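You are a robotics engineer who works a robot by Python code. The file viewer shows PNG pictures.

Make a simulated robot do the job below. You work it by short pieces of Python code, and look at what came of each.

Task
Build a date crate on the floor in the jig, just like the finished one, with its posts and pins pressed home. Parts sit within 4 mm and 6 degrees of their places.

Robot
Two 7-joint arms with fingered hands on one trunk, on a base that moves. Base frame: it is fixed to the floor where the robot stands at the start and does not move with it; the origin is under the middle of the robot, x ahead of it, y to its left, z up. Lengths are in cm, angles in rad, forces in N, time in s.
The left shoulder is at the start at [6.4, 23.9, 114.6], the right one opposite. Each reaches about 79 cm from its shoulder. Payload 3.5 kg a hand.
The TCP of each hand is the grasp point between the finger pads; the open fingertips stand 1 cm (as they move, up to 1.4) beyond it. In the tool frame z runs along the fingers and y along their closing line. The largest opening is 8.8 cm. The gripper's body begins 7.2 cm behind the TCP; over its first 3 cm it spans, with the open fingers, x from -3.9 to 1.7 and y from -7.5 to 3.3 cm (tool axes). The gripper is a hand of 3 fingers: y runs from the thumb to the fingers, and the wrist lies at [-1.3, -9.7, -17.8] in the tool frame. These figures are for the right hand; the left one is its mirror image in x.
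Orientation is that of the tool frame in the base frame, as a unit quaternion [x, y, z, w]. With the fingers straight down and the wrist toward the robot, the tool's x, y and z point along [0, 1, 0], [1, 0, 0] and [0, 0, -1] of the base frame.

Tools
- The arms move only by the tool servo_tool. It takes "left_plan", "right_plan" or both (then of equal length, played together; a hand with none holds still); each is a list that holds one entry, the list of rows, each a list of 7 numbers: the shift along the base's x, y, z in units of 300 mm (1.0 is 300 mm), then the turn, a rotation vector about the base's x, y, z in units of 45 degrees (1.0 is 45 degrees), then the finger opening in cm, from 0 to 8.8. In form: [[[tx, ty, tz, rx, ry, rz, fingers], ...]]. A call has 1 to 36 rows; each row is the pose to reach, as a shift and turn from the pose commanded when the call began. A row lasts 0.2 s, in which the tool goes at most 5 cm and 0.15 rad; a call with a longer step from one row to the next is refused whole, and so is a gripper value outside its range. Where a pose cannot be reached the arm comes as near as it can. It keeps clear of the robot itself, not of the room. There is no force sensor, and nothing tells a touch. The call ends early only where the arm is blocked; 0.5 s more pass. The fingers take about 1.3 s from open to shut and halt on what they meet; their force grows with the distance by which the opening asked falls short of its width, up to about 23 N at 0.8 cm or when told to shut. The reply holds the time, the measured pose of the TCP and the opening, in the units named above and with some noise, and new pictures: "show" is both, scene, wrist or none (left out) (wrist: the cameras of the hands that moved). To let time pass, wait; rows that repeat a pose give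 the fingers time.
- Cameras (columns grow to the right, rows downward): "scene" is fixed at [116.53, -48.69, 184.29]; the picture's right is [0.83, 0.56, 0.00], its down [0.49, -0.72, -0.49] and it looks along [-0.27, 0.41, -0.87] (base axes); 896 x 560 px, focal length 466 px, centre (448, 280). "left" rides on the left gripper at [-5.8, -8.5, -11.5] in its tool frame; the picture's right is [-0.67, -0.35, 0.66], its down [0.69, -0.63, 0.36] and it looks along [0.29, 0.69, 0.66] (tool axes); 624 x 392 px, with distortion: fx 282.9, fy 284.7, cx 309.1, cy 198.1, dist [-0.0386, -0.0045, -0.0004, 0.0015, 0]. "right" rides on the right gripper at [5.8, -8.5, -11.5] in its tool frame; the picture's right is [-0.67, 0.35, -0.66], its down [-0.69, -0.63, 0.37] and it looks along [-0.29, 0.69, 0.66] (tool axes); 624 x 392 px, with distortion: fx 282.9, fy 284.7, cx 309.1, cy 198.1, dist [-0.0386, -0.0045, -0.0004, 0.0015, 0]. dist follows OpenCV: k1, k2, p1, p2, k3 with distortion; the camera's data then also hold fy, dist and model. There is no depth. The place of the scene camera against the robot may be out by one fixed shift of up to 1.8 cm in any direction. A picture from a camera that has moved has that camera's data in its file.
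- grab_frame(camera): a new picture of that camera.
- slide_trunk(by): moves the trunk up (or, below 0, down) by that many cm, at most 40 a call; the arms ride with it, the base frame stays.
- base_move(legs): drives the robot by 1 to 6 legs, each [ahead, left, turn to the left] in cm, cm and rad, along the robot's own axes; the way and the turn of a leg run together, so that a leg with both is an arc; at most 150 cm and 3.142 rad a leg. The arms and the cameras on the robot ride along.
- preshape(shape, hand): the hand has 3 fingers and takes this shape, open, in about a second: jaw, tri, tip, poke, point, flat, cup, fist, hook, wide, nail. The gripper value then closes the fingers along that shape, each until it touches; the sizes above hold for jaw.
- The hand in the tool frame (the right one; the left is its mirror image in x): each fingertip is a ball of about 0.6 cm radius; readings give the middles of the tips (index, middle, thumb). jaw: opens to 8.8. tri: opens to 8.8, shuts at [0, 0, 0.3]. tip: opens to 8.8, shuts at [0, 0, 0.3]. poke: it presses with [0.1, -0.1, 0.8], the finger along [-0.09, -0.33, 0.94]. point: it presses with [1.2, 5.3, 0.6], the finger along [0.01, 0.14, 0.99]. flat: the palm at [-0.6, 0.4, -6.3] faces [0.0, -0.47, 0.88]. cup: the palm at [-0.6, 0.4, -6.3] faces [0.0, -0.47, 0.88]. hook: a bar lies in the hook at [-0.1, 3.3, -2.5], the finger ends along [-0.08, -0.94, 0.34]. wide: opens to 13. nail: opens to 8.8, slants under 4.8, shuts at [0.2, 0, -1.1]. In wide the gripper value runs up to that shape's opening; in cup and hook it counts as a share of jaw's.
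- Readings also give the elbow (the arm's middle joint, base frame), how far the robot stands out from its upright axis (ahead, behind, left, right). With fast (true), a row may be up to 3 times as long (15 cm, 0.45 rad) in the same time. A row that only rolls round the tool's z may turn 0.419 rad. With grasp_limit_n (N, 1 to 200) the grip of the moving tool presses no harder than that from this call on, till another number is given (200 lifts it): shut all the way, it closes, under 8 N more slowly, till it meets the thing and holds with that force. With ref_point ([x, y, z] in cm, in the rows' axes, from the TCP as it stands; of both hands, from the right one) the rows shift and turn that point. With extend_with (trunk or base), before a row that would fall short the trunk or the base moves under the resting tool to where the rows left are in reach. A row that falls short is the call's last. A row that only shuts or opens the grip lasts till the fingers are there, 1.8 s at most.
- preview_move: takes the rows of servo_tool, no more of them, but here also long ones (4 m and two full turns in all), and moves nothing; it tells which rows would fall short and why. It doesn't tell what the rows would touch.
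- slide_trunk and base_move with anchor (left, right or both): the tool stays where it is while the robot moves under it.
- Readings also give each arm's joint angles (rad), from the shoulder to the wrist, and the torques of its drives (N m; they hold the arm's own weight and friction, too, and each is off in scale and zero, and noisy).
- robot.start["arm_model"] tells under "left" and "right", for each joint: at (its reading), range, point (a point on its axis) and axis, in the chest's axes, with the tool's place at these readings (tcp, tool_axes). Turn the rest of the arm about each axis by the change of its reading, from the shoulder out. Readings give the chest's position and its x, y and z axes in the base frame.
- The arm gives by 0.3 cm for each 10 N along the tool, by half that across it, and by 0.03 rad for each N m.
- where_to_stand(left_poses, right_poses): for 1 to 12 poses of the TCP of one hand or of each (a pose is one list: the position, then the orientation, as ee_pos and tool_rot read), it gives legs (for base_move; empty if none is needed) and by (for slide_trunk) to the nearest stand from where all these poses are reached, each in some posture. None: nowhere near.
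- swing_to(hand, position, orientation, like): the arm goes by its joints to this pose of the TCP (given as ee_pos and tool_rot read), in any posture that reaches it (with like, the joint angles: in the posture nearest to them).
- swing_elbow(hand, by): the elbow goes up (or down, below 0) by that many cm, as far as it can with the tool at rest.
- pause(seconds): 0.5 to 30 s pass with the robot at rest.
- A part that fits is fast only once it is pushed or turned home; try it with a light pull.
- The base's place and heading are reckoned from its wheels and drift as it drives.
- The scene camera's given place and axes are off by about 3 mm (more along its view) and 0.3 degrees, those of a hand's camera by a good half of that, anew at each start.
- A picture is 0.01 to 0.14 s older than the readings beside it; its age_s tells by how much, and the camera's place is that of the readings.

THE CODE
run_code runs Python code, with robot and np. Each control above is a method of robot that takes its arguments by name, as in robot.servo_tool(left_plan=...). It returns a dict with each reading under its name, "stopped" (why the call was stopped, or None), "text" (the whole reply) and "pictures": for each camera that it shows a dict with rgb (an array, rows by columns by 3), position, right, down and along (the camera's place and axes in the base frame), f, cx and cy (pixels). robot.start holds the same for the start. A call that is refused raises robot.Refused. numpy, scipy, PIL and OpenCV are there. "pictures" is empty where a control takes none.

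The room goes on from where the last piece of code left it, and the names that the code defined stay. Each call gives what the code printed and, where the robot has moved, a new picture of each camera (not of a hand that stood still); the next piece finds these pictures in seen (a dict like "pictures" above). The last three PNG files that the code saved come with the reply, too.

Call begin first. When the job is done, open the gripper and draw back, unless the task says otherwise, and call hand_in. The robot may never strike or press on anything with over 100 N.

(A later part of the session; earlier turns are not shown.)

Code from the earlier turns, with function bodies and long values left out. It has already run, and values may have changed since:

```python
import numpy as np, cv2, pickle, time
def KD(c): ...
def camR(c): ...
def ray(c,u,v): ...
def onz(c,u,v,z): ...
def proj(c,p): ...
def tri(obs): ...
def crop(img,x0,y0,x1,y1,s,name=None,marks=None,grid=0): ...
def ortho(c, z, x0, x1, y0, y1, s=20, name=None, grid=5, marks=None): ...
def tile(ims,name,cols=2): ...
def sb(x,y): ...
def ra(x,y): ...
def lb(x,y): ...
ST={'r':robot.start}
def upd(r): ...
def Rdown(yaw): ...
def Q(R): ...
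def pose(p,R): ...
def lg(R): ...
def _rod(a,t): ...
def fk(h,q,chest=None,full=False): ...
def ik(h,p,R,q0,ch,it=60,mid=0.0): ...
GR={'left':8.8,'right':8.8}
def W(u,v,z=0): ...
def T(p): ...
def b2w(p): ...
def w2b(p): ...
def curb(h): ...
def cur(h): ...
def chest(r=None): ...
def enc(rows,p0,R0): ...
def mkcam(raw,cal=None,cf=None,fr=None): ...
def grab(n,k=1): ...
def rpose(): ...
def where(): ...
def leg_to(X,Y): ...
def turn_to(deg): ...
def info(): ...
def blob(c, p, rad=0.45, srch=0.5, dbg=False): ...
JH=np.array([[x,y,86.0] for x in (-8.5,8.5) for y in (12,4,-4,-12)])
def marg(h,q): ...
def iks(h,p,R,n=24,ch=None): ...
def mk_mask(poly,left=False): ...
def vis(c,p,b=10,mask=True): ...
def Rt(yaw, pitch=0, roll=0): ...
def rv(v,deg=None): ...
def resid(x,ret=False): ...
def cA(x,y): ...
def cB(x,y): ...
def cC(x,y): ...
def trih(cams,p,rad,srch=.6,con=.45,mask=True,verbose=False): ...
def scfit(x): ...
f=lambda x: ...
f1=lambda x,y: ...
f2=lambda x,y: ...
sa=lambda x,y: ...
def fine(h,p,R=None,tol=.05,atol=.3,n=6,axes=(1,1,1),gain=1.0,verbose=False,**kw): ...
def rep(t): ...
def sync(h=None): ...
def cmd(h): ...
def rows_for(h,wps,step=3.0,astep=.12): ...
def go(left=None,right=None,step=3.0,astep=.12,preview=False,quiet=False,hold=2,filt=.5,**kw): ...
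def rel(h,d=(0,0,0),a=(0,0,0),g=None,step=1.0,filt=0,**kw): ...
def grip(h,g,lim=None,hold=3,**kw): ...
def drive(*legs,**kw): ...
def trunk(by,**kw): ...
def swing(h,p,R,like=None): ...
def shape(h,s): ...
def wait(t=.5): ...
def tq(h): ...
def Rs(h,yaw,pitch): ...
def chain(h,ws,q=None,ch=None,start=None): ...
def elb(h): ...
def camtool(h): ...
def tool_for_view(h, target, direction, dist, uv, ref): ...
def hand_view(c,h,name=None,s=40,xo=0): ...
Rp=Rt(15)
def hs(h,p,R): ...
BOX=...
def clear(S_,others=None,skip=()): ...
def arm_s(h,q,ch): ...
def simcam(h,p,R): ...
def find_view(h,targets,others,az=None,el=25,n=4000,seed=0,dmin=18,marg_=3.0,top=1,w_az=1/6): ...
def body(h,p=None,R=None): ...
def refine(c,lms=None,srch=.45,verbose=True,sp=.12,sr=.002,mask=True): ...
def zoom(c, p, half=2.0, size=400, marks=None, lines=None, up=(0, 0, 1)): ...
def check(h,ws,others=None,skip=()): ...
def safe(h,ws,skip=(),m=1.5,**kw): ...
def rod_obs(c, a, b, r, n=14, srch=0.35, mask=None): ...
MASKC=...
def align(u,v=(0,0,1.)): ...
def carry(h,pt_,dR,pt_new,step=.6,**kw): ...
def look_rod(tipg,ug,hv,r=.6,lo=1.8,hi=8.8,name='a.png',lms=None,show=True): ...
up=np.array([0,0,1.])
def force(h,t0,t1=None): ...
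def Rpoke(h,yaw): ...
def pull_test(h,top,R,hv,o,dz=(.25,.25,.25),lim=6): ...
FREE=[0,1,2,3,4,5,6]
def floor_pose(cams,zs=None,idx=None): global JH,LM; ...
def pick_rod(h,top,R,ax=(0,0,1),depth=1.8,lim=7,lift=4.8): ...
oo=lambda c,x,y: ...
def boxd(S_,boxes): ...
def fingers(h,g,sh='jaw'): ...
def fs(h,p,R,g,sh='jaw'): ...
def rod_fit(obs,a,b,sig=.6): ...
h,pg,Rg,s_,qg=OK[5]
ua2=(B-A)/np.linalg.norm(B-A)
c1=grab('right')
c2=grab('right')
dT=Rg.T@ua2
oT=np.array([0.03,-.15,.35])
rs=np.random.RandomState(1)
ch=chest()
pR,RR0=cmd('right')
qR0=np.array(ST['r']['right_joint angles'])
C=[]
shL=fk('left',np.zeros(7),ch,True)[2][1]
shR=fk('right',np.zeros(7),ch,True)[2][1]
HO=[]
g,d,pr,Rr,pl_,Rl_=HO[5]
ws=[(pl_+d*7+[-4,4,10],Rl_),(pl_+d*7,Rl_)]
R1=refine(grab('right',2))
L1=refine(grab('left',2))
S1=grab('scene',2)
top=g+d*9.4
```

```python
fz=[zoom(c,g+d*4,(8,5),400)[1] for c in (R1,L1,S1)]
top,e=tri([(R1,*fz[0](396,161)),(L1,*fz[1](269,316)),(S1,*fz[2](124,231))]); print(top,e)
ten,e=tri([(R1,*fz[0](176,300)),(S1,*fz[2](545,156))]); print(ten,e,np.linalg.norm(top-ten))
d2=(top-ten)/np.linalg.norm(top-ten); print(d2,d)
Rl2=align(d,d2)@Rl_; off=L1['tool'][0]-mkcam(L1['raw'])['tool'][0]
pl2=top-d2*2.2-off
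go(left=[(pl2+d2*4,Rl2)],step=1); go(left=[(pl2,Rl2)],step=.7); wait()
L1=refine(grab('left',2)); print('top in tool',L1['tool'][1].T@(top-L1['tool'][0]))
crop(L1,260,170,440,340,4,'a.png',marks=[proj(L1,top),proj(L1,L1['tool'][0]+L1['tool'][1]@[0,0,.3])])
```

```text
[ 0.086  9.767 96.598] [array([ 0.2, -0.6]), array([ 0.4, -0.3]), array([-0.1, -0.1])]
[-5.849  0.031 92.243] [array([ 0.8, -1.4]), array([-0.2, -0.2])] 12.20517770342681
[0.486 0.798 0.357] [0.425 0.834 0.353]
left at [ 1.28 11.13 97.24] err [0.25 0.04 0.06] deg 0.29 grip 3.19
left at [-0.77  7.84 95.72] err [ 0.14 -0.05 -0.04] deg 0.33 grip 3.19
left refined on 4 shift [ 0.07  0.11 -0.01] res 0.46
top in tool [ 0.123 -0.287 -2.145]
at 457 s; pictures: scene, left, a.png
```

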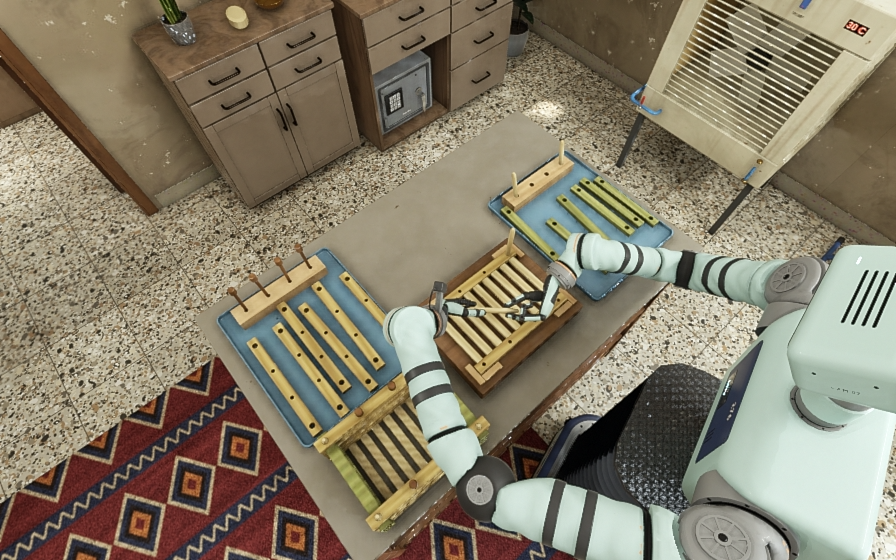

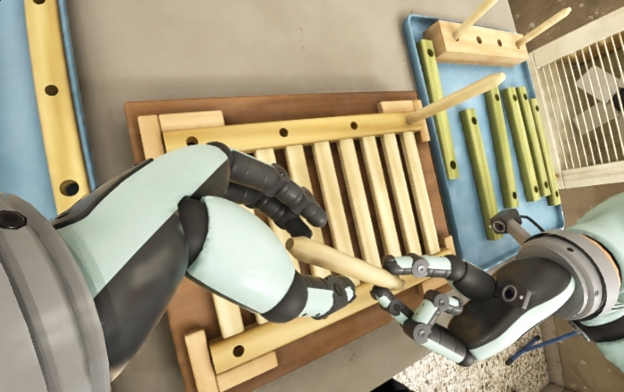

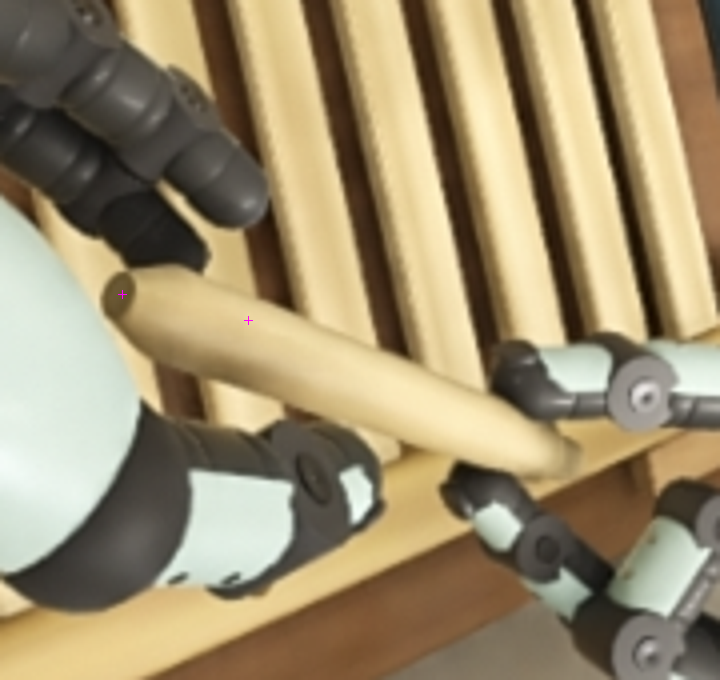

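```python
rel('left',Rl2@[.12,-.33,0]); grip('left',1.9,hold=1); grip('left',0,lim=4.5,hold=10); wait(.6); print(ST['r']['left_fingertips'],ST['r']['right_fingertips'])
L1=grab('left',2); crop(L1,260,170,440,340,3,'a.png')
```

```text
left at [-1.27  7.93 95.69] err [-0.14 -0.05 -0.21] deg 0.16 grip 3.19
left grip 2.0 [[-0.74, 1.47, 0.26], [0.71, 1.59, 0.33], [0.07, -1.51, 0.21]]
left grip 0.59 [[-0.71, 0.98, 0.24], [0.68, 0.66, 0.25], [-0.03, -1.03, 0.18]]
[[-0.71, 0.98, 0.24], [0.8, 0.61, 0.32], [-0.03, -1.03, 0.18]] [[0.09, 0.81, 0.4], [-0.72, -0.22, -4.81], [0.11, -1.23, 0.29]]
at 462 s; pictures: scene, left, a.png
```

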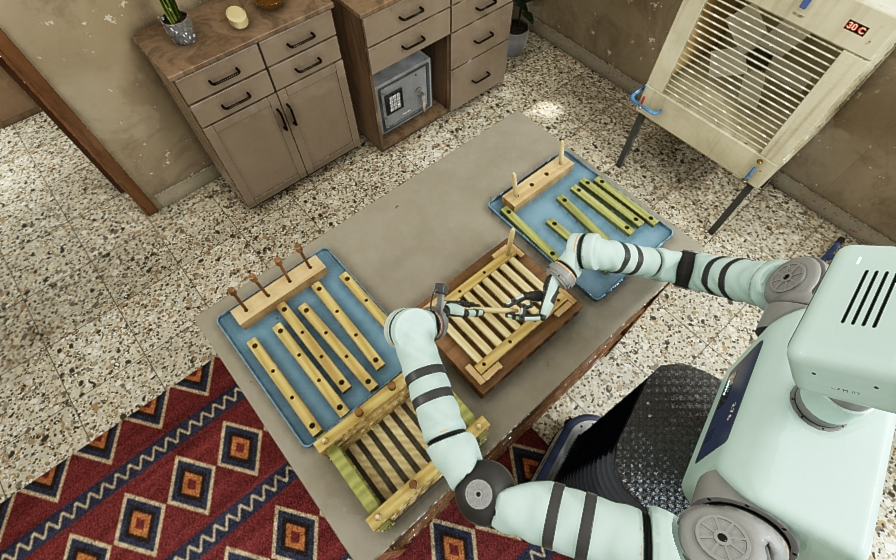

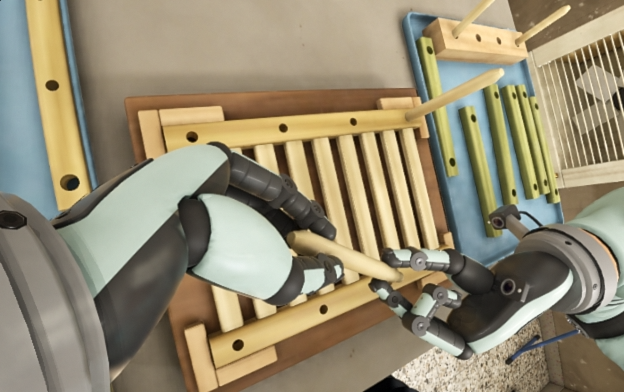

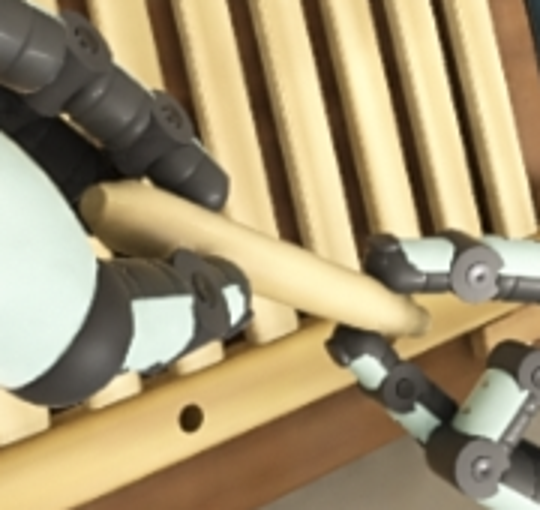

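```python
grip('left',1.9,hold=1); rel('left',Rl2@[-.2,0,0]); grip('left',0,lim=4.5,hold=10); wait(.6); print(ST['r']['left_fingertips'],ST['r']['right_fingertips'])
ft=np.array(ST['r']['left_fingertips'])
if abs(ft[0,1]-ft[1,1])<.22 and ST['r']['left_grip_width']>.4:
    grip('right',2.6,hold=2); print(ST['r']['left_fingertips'])
    rel('right',-d2*2.5-cmd('right')[1][:,2]*2.5,step=.8,filt=.5); print(ST['r']['left_fingertips'])
L1=grab('left',2); crop(L1,260,170,440,340,3,'a.png')
```

```text
left grip 1.76 [[-0.71, 1.63, 0.47], [0.72, 1.5, 0.34], [-0.02, -1.65, 0.2]]
left at [-1.09  7.88 95.88] err [-0.05  0.03 -0.14] deg 0.16 grip 1.76
left grip 0.33 [[-0.67, 0.72, 0.44], [0.87, 1.03, 0.33], [-0.05, -0.94, 0.27]]
[[-0.73, 0.58, 0.42], [0.87, 1.03, 0.33], [-0.05, -0.94, 0.27]] [[0.11, 0.75, 0.41], [-0.72, -0.22, -4.81], [0.09, -1.19, 0.33]]
at 468 s; pictures: scene, left, a.png
```

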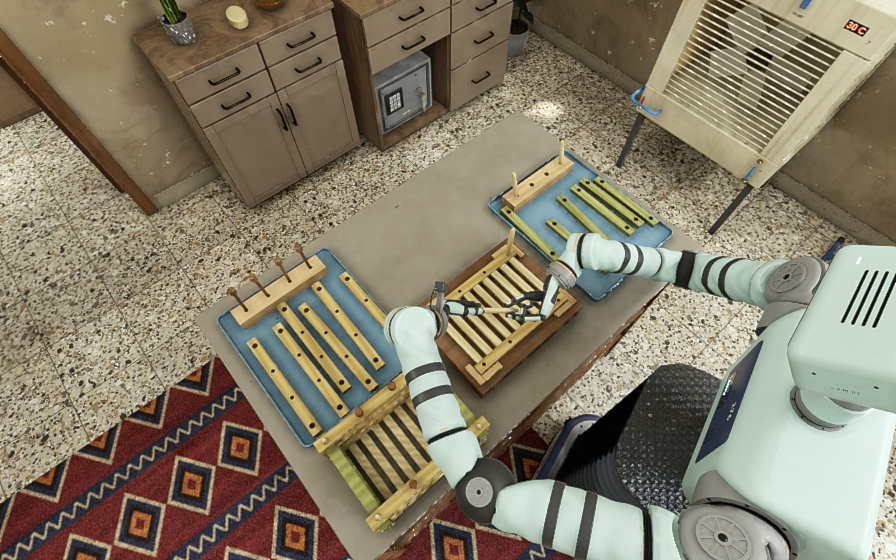

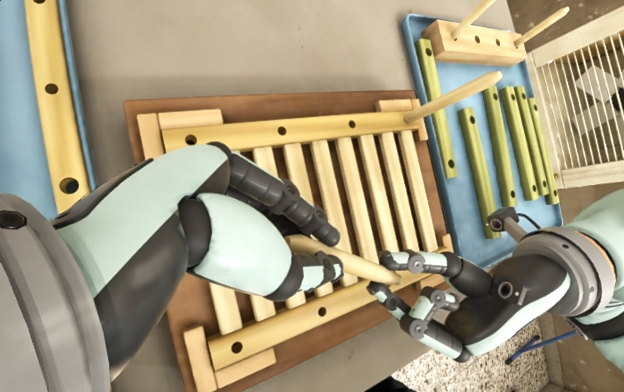

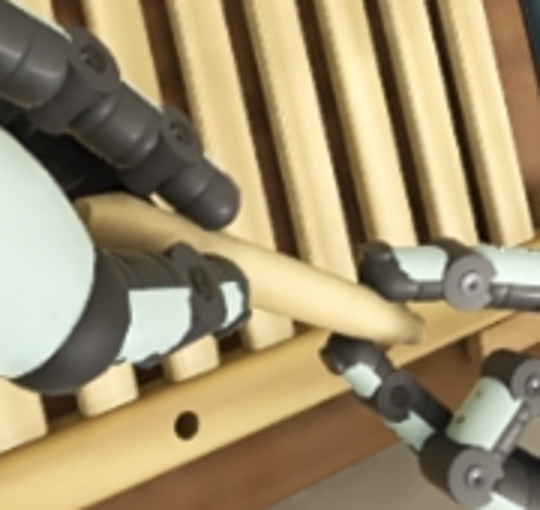

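```python
ims=[]
for k in range(4):
    wait(2.5); print(ST['r']['time_s'],ST['r']['left_fingertips'],ST['r']['right_fingertips']); ims.append(crop(grab('left',2),270,200,420,320,3))
tile(ims,'a.png',4)
```

```text
470.3 [[-0.73, 0.58, 0.42], [0.87, 1.03, 0.33], [-0.05, -0.94, 0.27]] [[0.11, 0.75, 0.41], [-0.72, -0.22, -4.81], [0.09, -1.19, 0.33]]
472.8 [[-0.73, 0.58, 0.42], [0.87, 1.03, 0.33], [0.16, -0.94, 0.22]] [[0.18, 0.75, 0.38], [-0.72, -0.22, -4.81], [0.09, -1.19, 0.33]]
475.3 [[-0.73, 0.58, 0.42], [0.69, 1.02, 0.38], [-0.02, -0.89, 0.31]] [[0.18, 0.75, 0.38], [-0.72, -0.22, -4.81], [-0.03, -1.18, 0.33]]
477.8 [[-0.73, 0.58, 0.42], [0.69, 1.02, 0.38], [-0.02, -0.89, 0.31]] [[0.18, 0.75, 0.38], [-0.72, -0.22, -4.81], [-0.03, -1.18, 0.33]]
at 478 s; pictures: scene, a.png
```

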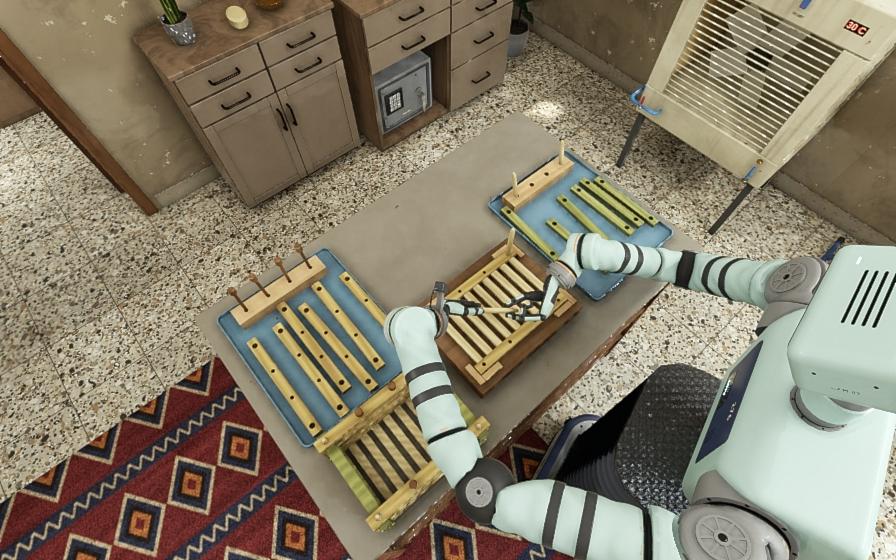

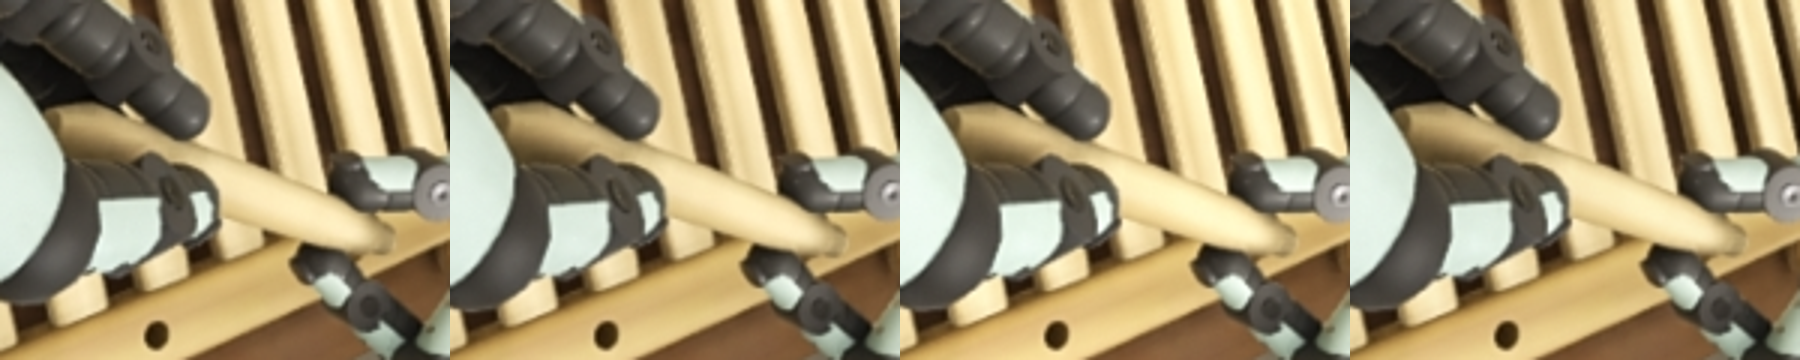

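```python
grip('left',1.9,hold=1); rel('left',Rl2@[.12,0,0]); grip('left',0,lim=5,hold=10); wait(.6); print(ST['r']['left_fingertips'],ST['r']['right_fingertips'])
ft=np.array(ST['r']['left_fingertips'])
if abs(ft[0,1]-ft[1,1])<.33 and ST['r']['left_grip_width']>.3:
    grip('right',2.6,hold=2); print(ST['r']['left_fingertips'])
    rel('right',-d2*2.5-cmd('right')[1][:,2]*2.5,step=.8,filt=.5); print(ST['r']['left_fingertips'])
L1=grab('left',2); crop(L1,260,170,440,340,3,'a.png')
```

```text
left grip 1.71 [[-0.81, 1.59, 0.34], [0.71, 1.48, 0.27], [0.01, -1.59, 0.22]]
left at [-1.17  7.92 95.83] err [-0.07 -0.01 -0.12] deg 0.12 grip 1.77
left grip 0.43 [[-0.66, 0.71, 0.35], [0.68, 0.9, 0.31], [0.08, -0.86, 0.17]]
[[-0.66, 0.71, 0.35], [0.68, 0.9, 0.31], [0.08, -0.86, 0.17]] [[0.18, 0.75, 0.38], [-0.72, -0.22, -4.81], [-0.03, -1.18, 0.33]]
right grip 2.46 [[-0.07, 1.88, 0.29], [-0.78, -0.3, -4.03], [-0.02, -1.98, 0.27]]
[[-0.66, 0.71, 0.35], [0.68, 0.9, 0.31], [0.08, -0.86, 0.17]]
right at [-7.67 -1.98 93.06] err [-0.22  0.01 -0.05] deg 0.19 grip 2.46
[[-0.66, 0.71, 0.35], [0.68, 0.9, 0.31], [0.08, -0.86, 0.17]]
at 488 s; pictures: scene, right, a.png
```

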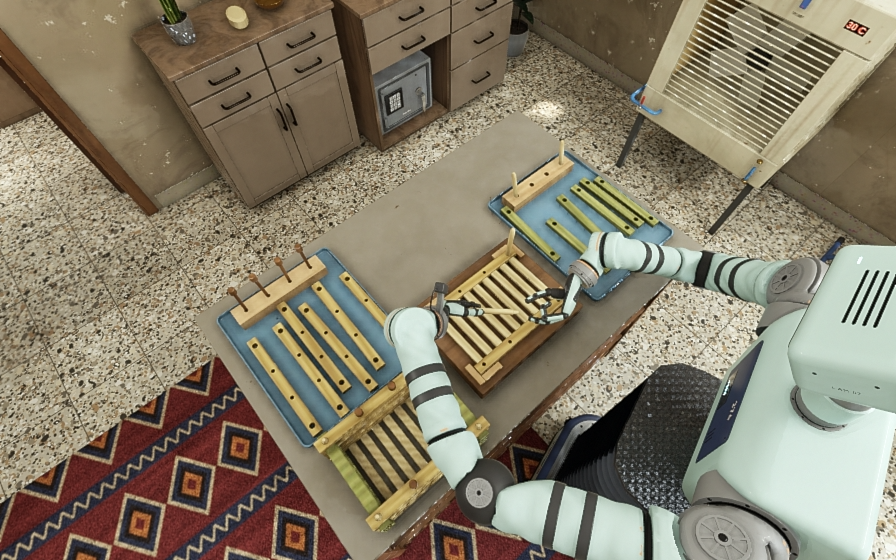

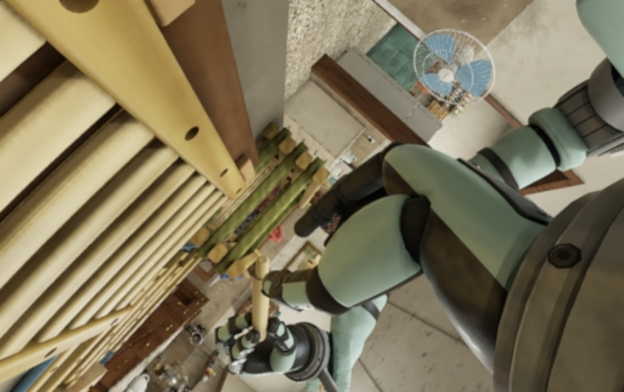

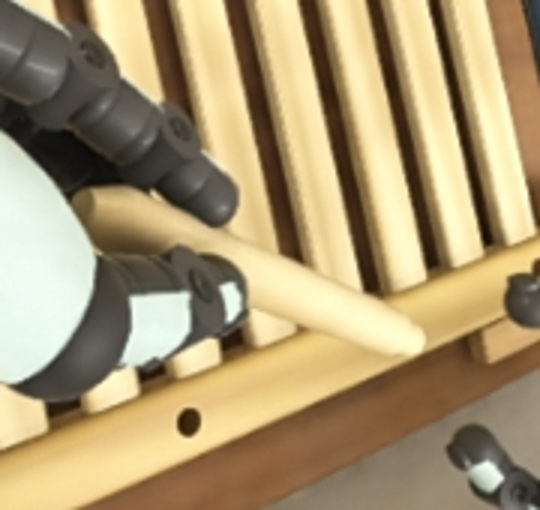

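```python
hv=JH[4].copy(); Rq=Rt(-22)
ws=[((-8,-12,104),Rt(110,-15))]; print(check('right',ws)); go(right=ws,step=2); print(elb('right'),ST['r']['right_joint angles'])
ws=[(hv+[-3,-1,14],Rq),(hv+[0,0,13],Rq)]; print(check('left',ws,body('right')))
go(left=ws,step=.8,astep=.05); print(ST['r']['left_fingertips'],ST['r']['left_joint angles'],elb('left'))
vw=find_view('right',[hv,hv+[0,0,11]],body('left',hv+[0,0,9],Rq),az=95,top=3,dmin=20)
```

```text
(np.float64(4.372137106661661), np.float64(2.3041036583525756), np.float64(0.33396889681057695), np.float64(0.002140141047502294))
right at [ -8.07 -11.9  104.  ] err [-0.07  0.1  -0.  ] deg 0.04 grip 2.46
[-16.4 -46.2 110.4] [1.038, 1.175, -0.574, 1.897, 2.552, -1.47, -0.375]
(np.float64(3.8454725133363423), np.float64(10.265099982351956), np.float64(0.47863974489471284), np.float64(0.004004126553658199))
left at [ 8.42 12.1  98.83] err [-0.16  0.08  0.18] deg 0.36 grip 0.23
[[-0.72, 0.61, 0.32], [0.68, 0.9, 0.31], [-0.01, -0.95, 0.32]] [1.485, 0.59, -0.963, 1.162, 1.602, -1.304, 0.562] [-25.5  30.9 112.3]
view [15.5  2.6 97.4] d 21 az 73 el 31 [ 1.17  0.63 -0.69  1.36  1.26 -0.86 -0.12]
view [11.3  0.1 94.1] d 25 az 77 el 30 [ 1.14  0.59 -0.55  1.18  1.81 -1.25 -0.14]
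view [14.2 -3.1 93.7] d 27 az 83 el 25 [ 1.23  0.64 -0.68  1.21  1.69 -1.36 -0.62]
at 498 s; pictures: scene, right, left
```

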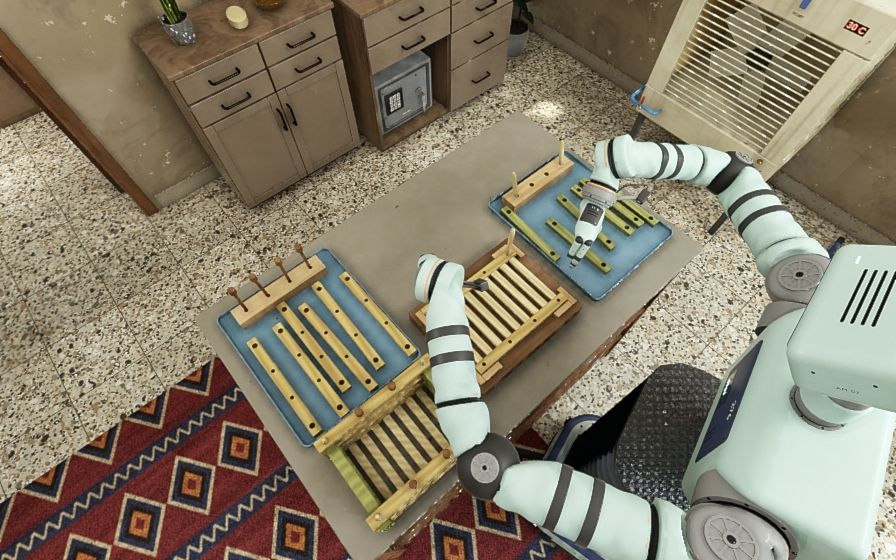

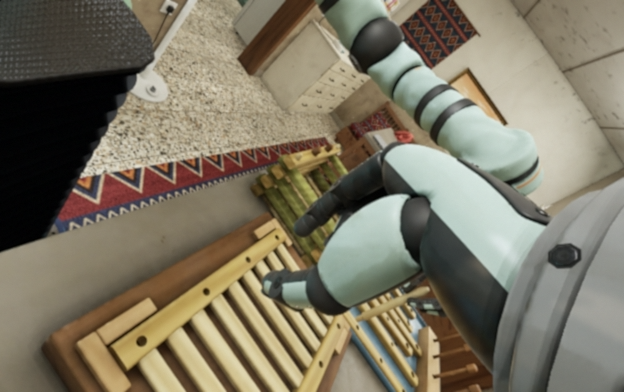

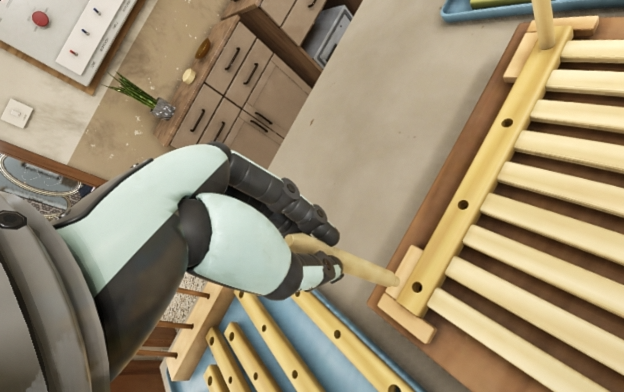

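```python
def look_rod(h,tipg,ug,hv,r=.6,lo=1.8,hi=8.3,name='a.png',lms=None,show=True,srch=.35):
    o='left' if h=='right' else 'right'
    H1=refine(grab(h,2),lms,verbose=False); O1=refine(grab(o,2),lms,verbose=False)
    for it in range(2):
        a=tipg+ug*lo; b=tipg+ug*hi
        ob=rod_obs(H1,a,b,r,mask=MASKC[h],srch=srch)+rod_obs(O1,a,b,r,mask=MASKC[o],srch=srch)
        A,B,res=rod_fit(ob,a,b); ug=(B-A)/np.linalg.norm(B-A); tipg=A+ug*(tipg[2]-A[2])/ug[2]; srch=.25
    print('n',[sum(x[0] is c for x in ob) for c in (H1,O1)],'res %.2f'%np.median(np.abs(res)),'off',(tipg-hv).round(2),'tilt',np.degrees(ug[:2]).round(1))
    if show: tile([zoom(c,(hv+tipg)/2+[0,0,.8],(1.8,2.8),420,marks=[hv,tipg])[0] for c in (O1,H1)],name,2)
    return tipg,ug,H1,O1
pr,Rr=vw[1]
safe('right',[((2,-6,106),Rr),(pr+[0,0,6],Rr),(pr,Rr)]); print(elb('right')); wait()
p,R=cur('left'); tip,u,H1,O1=look_rod('left',p+R@[0,0,10],up,hv,srch=.6)
```

```text
right at [11.68  0.23 94.21] err [0.34 0.16 0.07] deg 0.33 grip 2.46
[-11.5 -30.9 106.5]
n [10, 14] res 0.01 off [-0.64  0.39  3.17] tilt [ 4.4 -1.5]
at 502 s; pictures: scene, right, a.png
```

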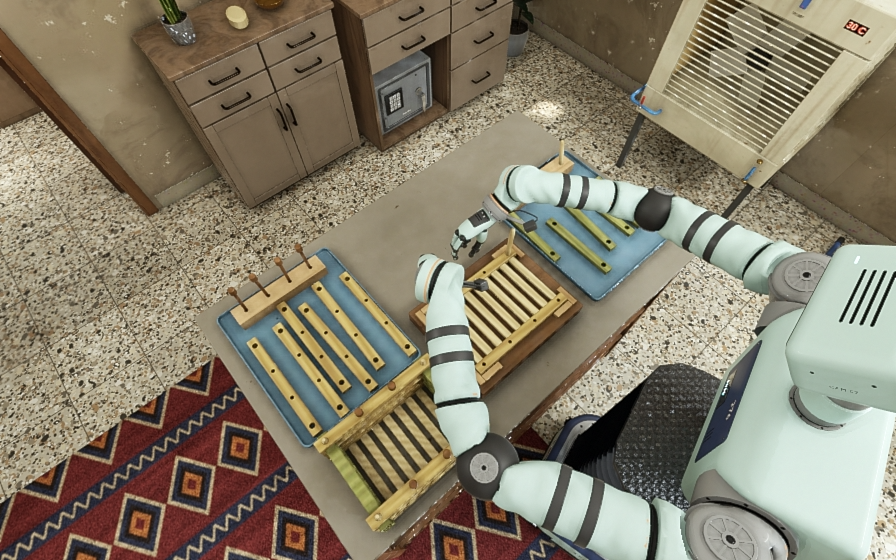

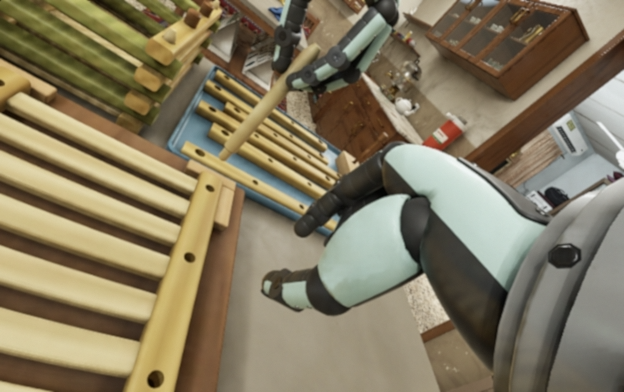

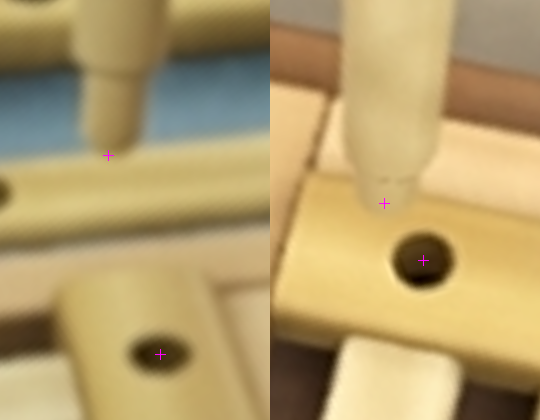

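```python
def centre_rod(h,tip,u,hv,hov=.55,tol=.09,**kw):
    carry(h,tip,align(u),hv+[0,0,hov],quiet=True); wait()
    for k in range(5):
        tip,u,H1,O1=look_rod(h,hv+[0,0,hov],up,hv,**kw); e=(tip-hv)*[1,1,0]
        if np.linalg.norm(e)<tol and np.degrees(np.linalg.norm(u[:2]))<1.2: return True
        carry(h,tip,align(u) if np.degrees(np.linalg.norm(u[:2]))>.8 else np.eye(3),tip-e*.7,quiet=True); wait()
    return np.linalg.norm(e)<.15
def push(h,t0,dz,fmax,step=.25,o=None,at=None,ims=None):
    n=int(round(dz/step))
    for k in range(n):
        rel(h,(0,0,-step),step=step/2,quiet=True); F=force(h,t0); print('  z %.2f'%cur(h)[0][2],'F',F)
        if F[2]<-fmax: return (k+1)*step
    return n*step
ok=centre_rod('left',tip+[0,0,.1],u,hv)
if ok:
    t0=tq('left'); dz=push('left',t0,1.25,4); wait()
    tip,u,H1,O1=look_rod('left',hv+[0,0,.55-dz],up,hv,lo=2.2,name='b.png'); print(ST['r']['left_fingertips'])
```

```text
n [10, 14] res 0.01 off [ 0.13 -0.28  0.55] tilt [-1.4  1. ]
n [10, 14] res 0.00 off [ 0.11 -0.07  0.55] tilt [-0.2  0.5]
n [10, 14] res 0.00 off [0.27 0.02 0.55] tilt [-1.7  0.2]
n [10, 14] res 0.01 off [0.14 0.05 0.55] tilt [-0.5 -0.2]
n [10, 14] res 0.01 off [-0.29 -0.12  0.55] tilt [1.6 1. ]
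at 511 s; pictures: scene, left, a.png
```

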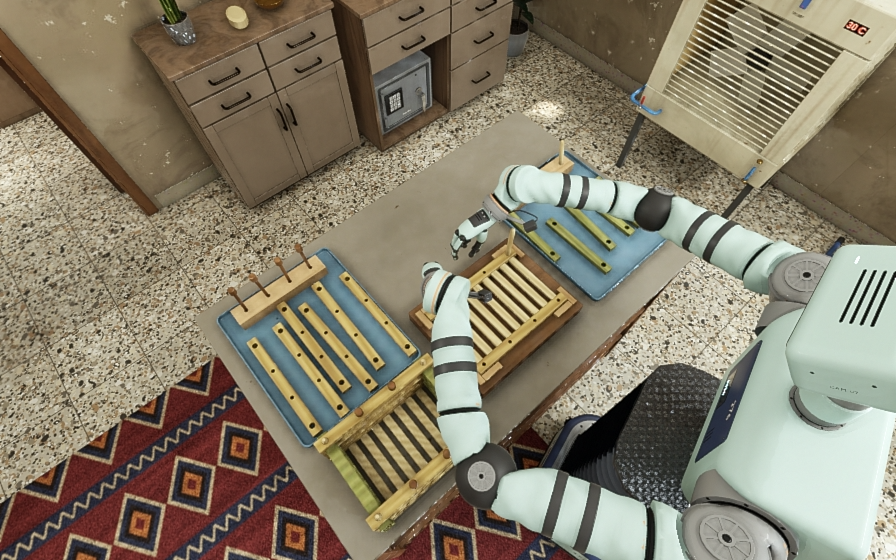

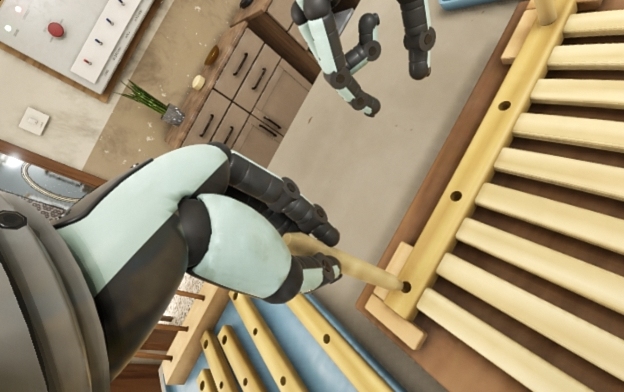

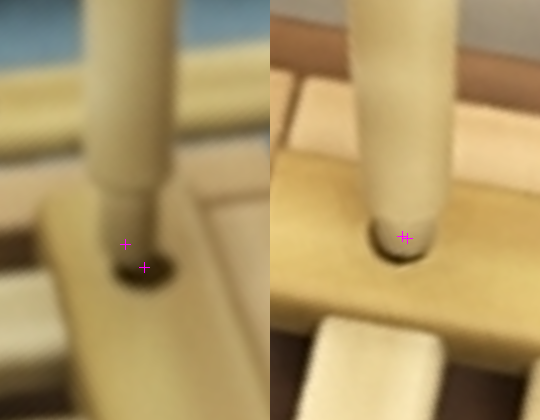

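```python
for k in range(4):
    wait(.5); tip,u,H1,O1=look_rod('left',hv+[0,0,.25],up,hv,show=(k==3)); 
    print('   in hand',(H1['tool'][1].T@(tip-H1['tool'][0])).round(2),(H1['tool'][1].T@u).round(3),ST['r']['left_fingertips'])
```

```text
n [10, 14] res 0.01 off [0.2  0.13 0.25] tilt [-2.1 -1.5]
   in hand [ 0.3  -0.13 10.11] [-0.012  0.02  -1.   ] [[-0.74, 0.62, 0.35], [0.81, 0.91, 0.25], [0.06, -0.83, 0.2]]
n [10, 14] res 0.00 off [0.17 0.12 0.25] tilt [-1.9 -1.5]
   in hand [ 0.29 -0.15 10.11] [-0.011  0.022 -1.   ] [[-0.74, 0.62, 0.35], [0.81, 0.91, 0.25], [0.06, -0.83, 0.2]]
n [10, 14] res 0.01 off [0.16 0.11 0.25] tilt [-1.7 -1.3]
   in hand [ 0.28 -0.16 10.11] [-0.007  0.024 -1.   ] [[-0.74, 0.62, 0.35], [0.81, 0.91, 0.25], [0.06, -0.83, 0.2]]
n [11, 14] res 0.01 off [-0.1  -0.16  0.25] tilt [-0.3 -0.2]
   in hand [-0.08 -0.37 10.04] [ 0.021  0.04  -0.999] [[-0.74, 0.62, 0.35], [0.74, 0.87, 0.34], [0.03, -0.95, 0.2]]
at 513 s; pictures: scene, a.png
```

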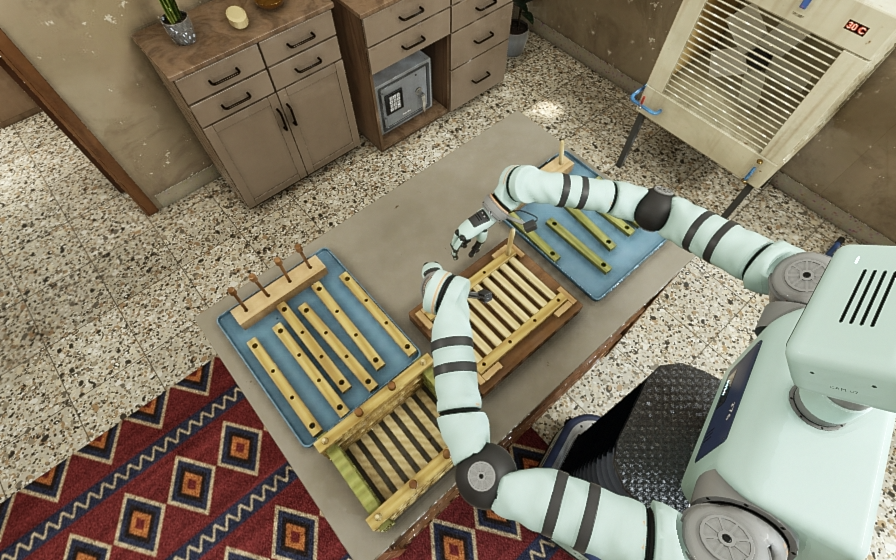

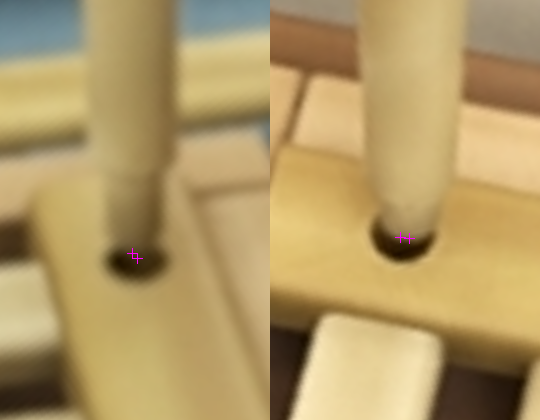

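```python
t0=tq('left')
for k in range(4):
    tip,u,H1,O1=look_rod('left',hv+[0,0,.25],up,hv,show=False); e=(tip-hv)*[1,1,0]
    if np.linalg.norm(e)<.22: break
    rel('left',-e*.5,quiet=True)
rel('left',np.r_[-e[:2]*.6,-.8],step=.4,hold=1); print(force('left',t0),ST['r']['left_fingertips'])
tip,u,H1,O1=look_rod('left',hv+[0,0,-.55],up,hv,lo=2.2)
```

```text
n [11, 14] res 0.00 off [-0.1  -0.17  0.25] tilt [-0.4 -0.2]
left at [ 8.51 11.98 95.2 ] err [ 0.05  0.06 -0.05] deg 0.42 grip 0.37
[-0.5  0.3  0.5] [[-0.74, 0.62, 0.35], [0.74, 0.87, 0.34], [0.03, -0.95, 0.2]]
n [11, 14] res 0.01 off [-0.01  0.02 -0.55] tilt [0.4 0. ]
at 514 s; pictures: scene, left, a.png
```

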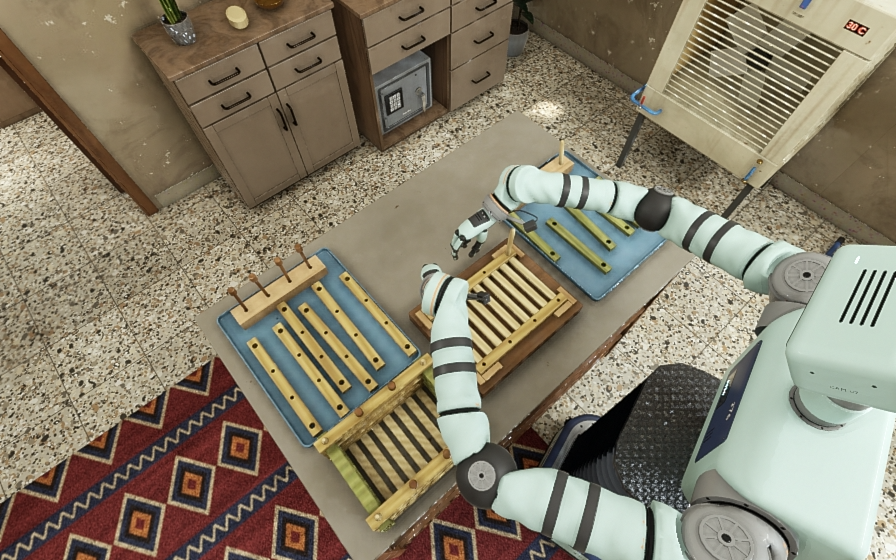

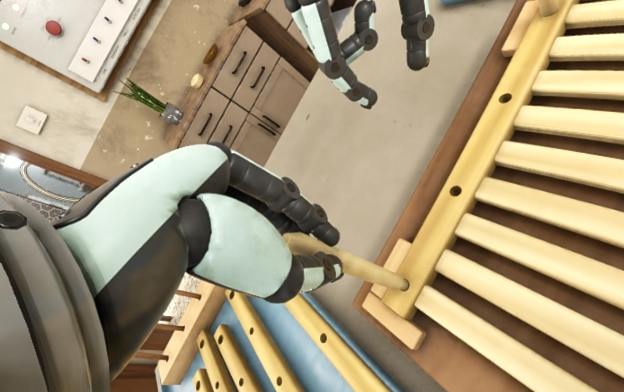

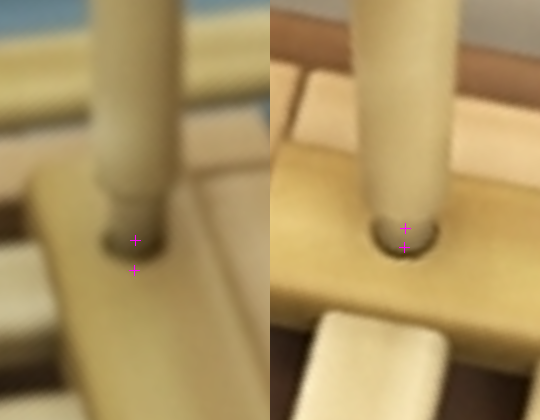

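```python
def seat(h,t0,hv):
    o='left' if h=='right' else 'right'
    push(h,t0,1.75,4.5); tip,u,H1,O1=look_rod(h,hv+[0,0,-1.3],up,hv,lo=2.2,show=False); a=zoom(O1,hv+[0,0,.5],(1.5,1.5),300,marks=[hv])[0]
    grip(h,0,lim=13,hold=2); dz=push(h,t0,1.0,13); 
    rel(h,(0,0,.7),step=.25,quiet=True); grip(h,3.0,hold=2); sync(h); rel(h,(0,0,5.5),step=1,filt=.5,quiet=True); wait()
    tip,u,H1,O1=look_rod(h,hv+[0,0,-1.3],up,hv,lo=2.2,hi=10.5,show=False); top=tip+u*12.12
    tile([a,zoom(O1,hv+[0,0,.5],(1.5,1.5),300,marks=[hv])[0],zoom(O1,top,1.5,300,marks=[top])[0],zoom(H1,top,1.5,300,marks=[top])[0]],'a.png',4)
    return top
top4=seat('left',t0,hv); print(top4)
```

```text
z 94.97 F [0.  0.1 0.2]
  z 94.67 F [-0.2 -0.2  0.2]
  z 94.45 F [-0.4  0.2  0. ]
  z 94.32 F [-0.  -0.2  0.2]
  z 94.12 F [ 0.6 -0.8 -2.1]
  z 93.92 F [-0.7 -1.  -6.4]
n [9, 14] res 0.00 off [-0.03  0.03 -1.3 ] tilt [ 0.1 -0.2]
left grip 0.48 [[-0.7, 0.53, 0.27], [0.92, 0.73, 0.23], [0.07, -0.81, 0.18]]
  z 93.89 F [  2.8  -1.  -12. ]
  z 93.88 F [  3.2  -1.7 -16.6]
left grip 3.11 [[-0.7, 2.1, 0.27], [0.67, 2.17, 0.29], [0.09, -2.25, 0.19]]
n [14, 14] res 0.01 off [-0.01 -0.   -1.3 ] tilt [0.1 0.1]
[ 8.603 12.029 96.465]
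at 527 s; pictures: scene, left, a.png
```

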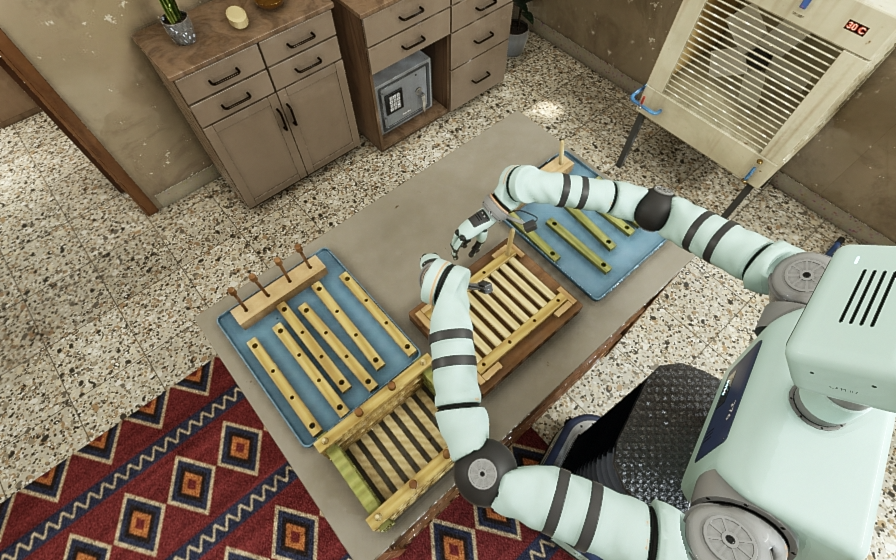

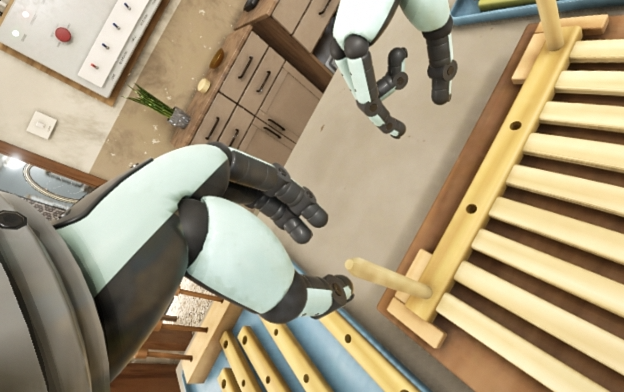

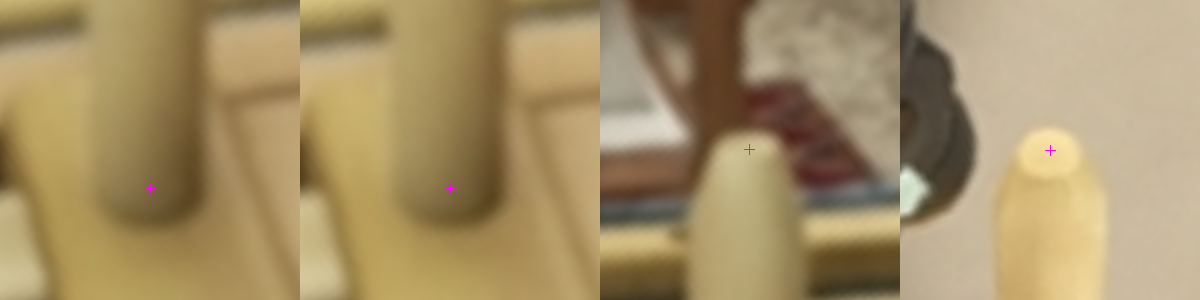

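```python
BALL={'right':np.array([0.3,0.02,0.3]),'left':np.array([-0.22,0.05,0.3])}
def poke_pre(h,top,yaw,show=True):
    o='left' if h=='right' else 'right'
    if ST['r'][h+'_shape']!='poke':
        rel(h,(0,0,3),step=2,filt=.5,quiet=True); shape(h,'poke'); GR[h]=0
    Rk=Rpoke(h,yaw); b=BALL[h]
    go(**{h:[(top+[0,0,3.0]-Rk@b,Rk)]},step=1.5,quiet=True); go(**{h:[(top+[0,0,1.1]-Rk@b,Rk)]},step=.8,quiet=True); wait()
    H1=refine(grab(h,2),verbose=False); bw=H1['tool'][0]+H1['tool'][1]@b; print('ball off',(bw-top).round(2))
    if show:
        O1=refine(grab(o,2),verbose=False); tile([zoom(c,top+[0,0,.6],1.8,360,marks=[top,bw])[0] for c in (O1,H1)],'a.png')
    return bw-top
def poke_go(h,fmax=27,dmax=2.8):
    t0=tq(h); z0=cmd(h)[0][2]
    for k in range(int(dmax/.28)):
        rel(h,(0,0,-.28),step=.14,quiet=True); F=force(h,t0); print('  z %.2f'%cur(h)[0][2],F,end='')
        if F[2]<-fmax or np.hypot(*F[:2])>12: break
    print(); c=grab('left' if h=='right' else 'right')
    p,R=cmd(h); go(**{h:[([p[0],p[1],z0],R)]},step=.5,quiet=True,filt=0); rel(h,(0,0,3),step=1.5,filt=.5,quiet=True); return c
e=poke_pre('left',top4,-22)
```

```text
left poke 0.0 [[-0.12, 0.25, 0.29], [0.72, -0.32, -3.51], [-1.05, 0.17, -3.29]]
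ball off [-0.1  -0.03  1.28]
at 533 s; pictures: scene, left, a.png
```

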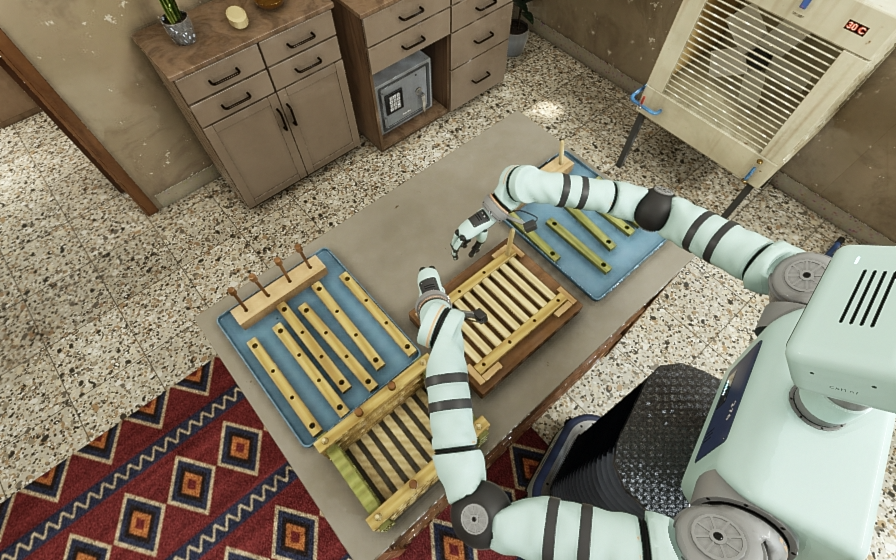

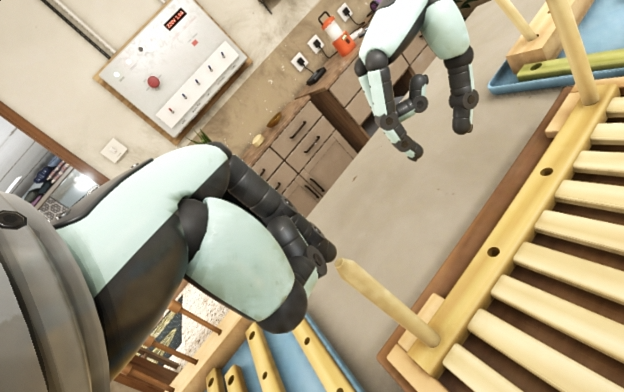

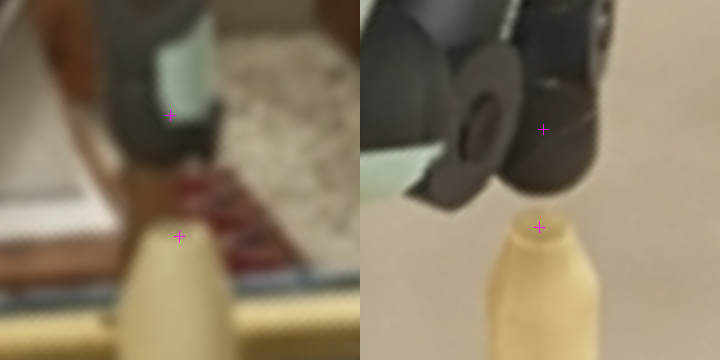

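```python
BALL['left']=BALL['left']+Rpoke('left',-22).T@[-.1,0,0]; print(BALL)
rel('left',(.2,.05,-.25)); poke_go('left'); wait()
tip,u,H1,O1=look_rod('left',hv+[0,0,-1.3],up,hv,lo=2.2,hi=10.5,show=False); a=zoom(O1,top4,1.2,240,marks=[top4])[0]
BOX['p2']=[7.5,9.5,11,13,0,96.6]; FREE.remove(4); LM=[(JH[j],.38) for j in FREE]
safe('left',[((0,22,108),Rt(-20)),((-12,38,110),Rt(-10))])
safe('right',[(cmd('right')[0]+[0,0,13],cmd('right')[1]),((14,-22,108),Rt(40))])
shape('right','tri'); grip('right',3.2,hold=1)
go(right=[((19,-30,100),Rp)]); wait(); A1=grab('right',2)
go(right=[((20,-50,100),Rp)]); wait(); A2=grab('right',2); S1=grab('scene',3)
g1=np.array([22.55,-26.8,92.5]); g4=np.array([22.3,-45,92.5])
Z=[zoom(c,g,2.5,300,marks=[g]) for g in (g1,g4) for c in (A1 if g is g1 else A2,A2 if g is g1 else A1,S1)]
tile([z[0] for z in Z]+[a],'a.png',7)
```

```text
{'right': array([0.3 , 0.02, 0.3 ]), 'left': array([-0.259, -0.038,  0.273])}
left at [ 8.68 12.23 97.64] err [-0.03 -0.13 -0.01] deg 0.16 grip 0.0
  z 97.28 [ 0.1 -0.1 -0.2]  z 97.12 [ 1.2 -0.1 -2.8]  z 97.07 [ 4.3 -0.4 -6.7]  z 96.88 [  3.8  -2.1 -12.8]  z 96.85 [  3.3  -1.2 -17.1]  z 96.92 [  5.2  -2.7 -22.1]  z 96.80 [  6.9  -2.1 -28.7]
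n [14, 14] res 0.01 off [-0.  -0.  -1.3] tilt [0.  0.1]
left at [-11.83  37.79 110.05] err [ 0.17 -0.21  0.05] deg 0.35 grip 0.0
right at [ 13.86 -22.06 107.7 ] err [-0.14 -0.06 -0.3 ] deg 0.23 grip 2.46
right tri 7.66 [[0.69, 4.93, 0.22], [-0.84, 4.42, 0.34], [-0.01, -4.93, 0.14]]
right grip 3.19 [[0.63, 2.14, 0.23], [-0.77, 2.14, 0.28], [-0.01, -2.15, 0.18]]
right at [ 19.14 -29.92  99.97] err [ 0.14  0.08 -0.03] deg 0.35 grip 3.2
right at [ 20.32 -50.17 100.17] err [ 0.32 -0.17  0.17] deg 0.38 grip 3.2
at 556 s; pictures: scene, right, left
```

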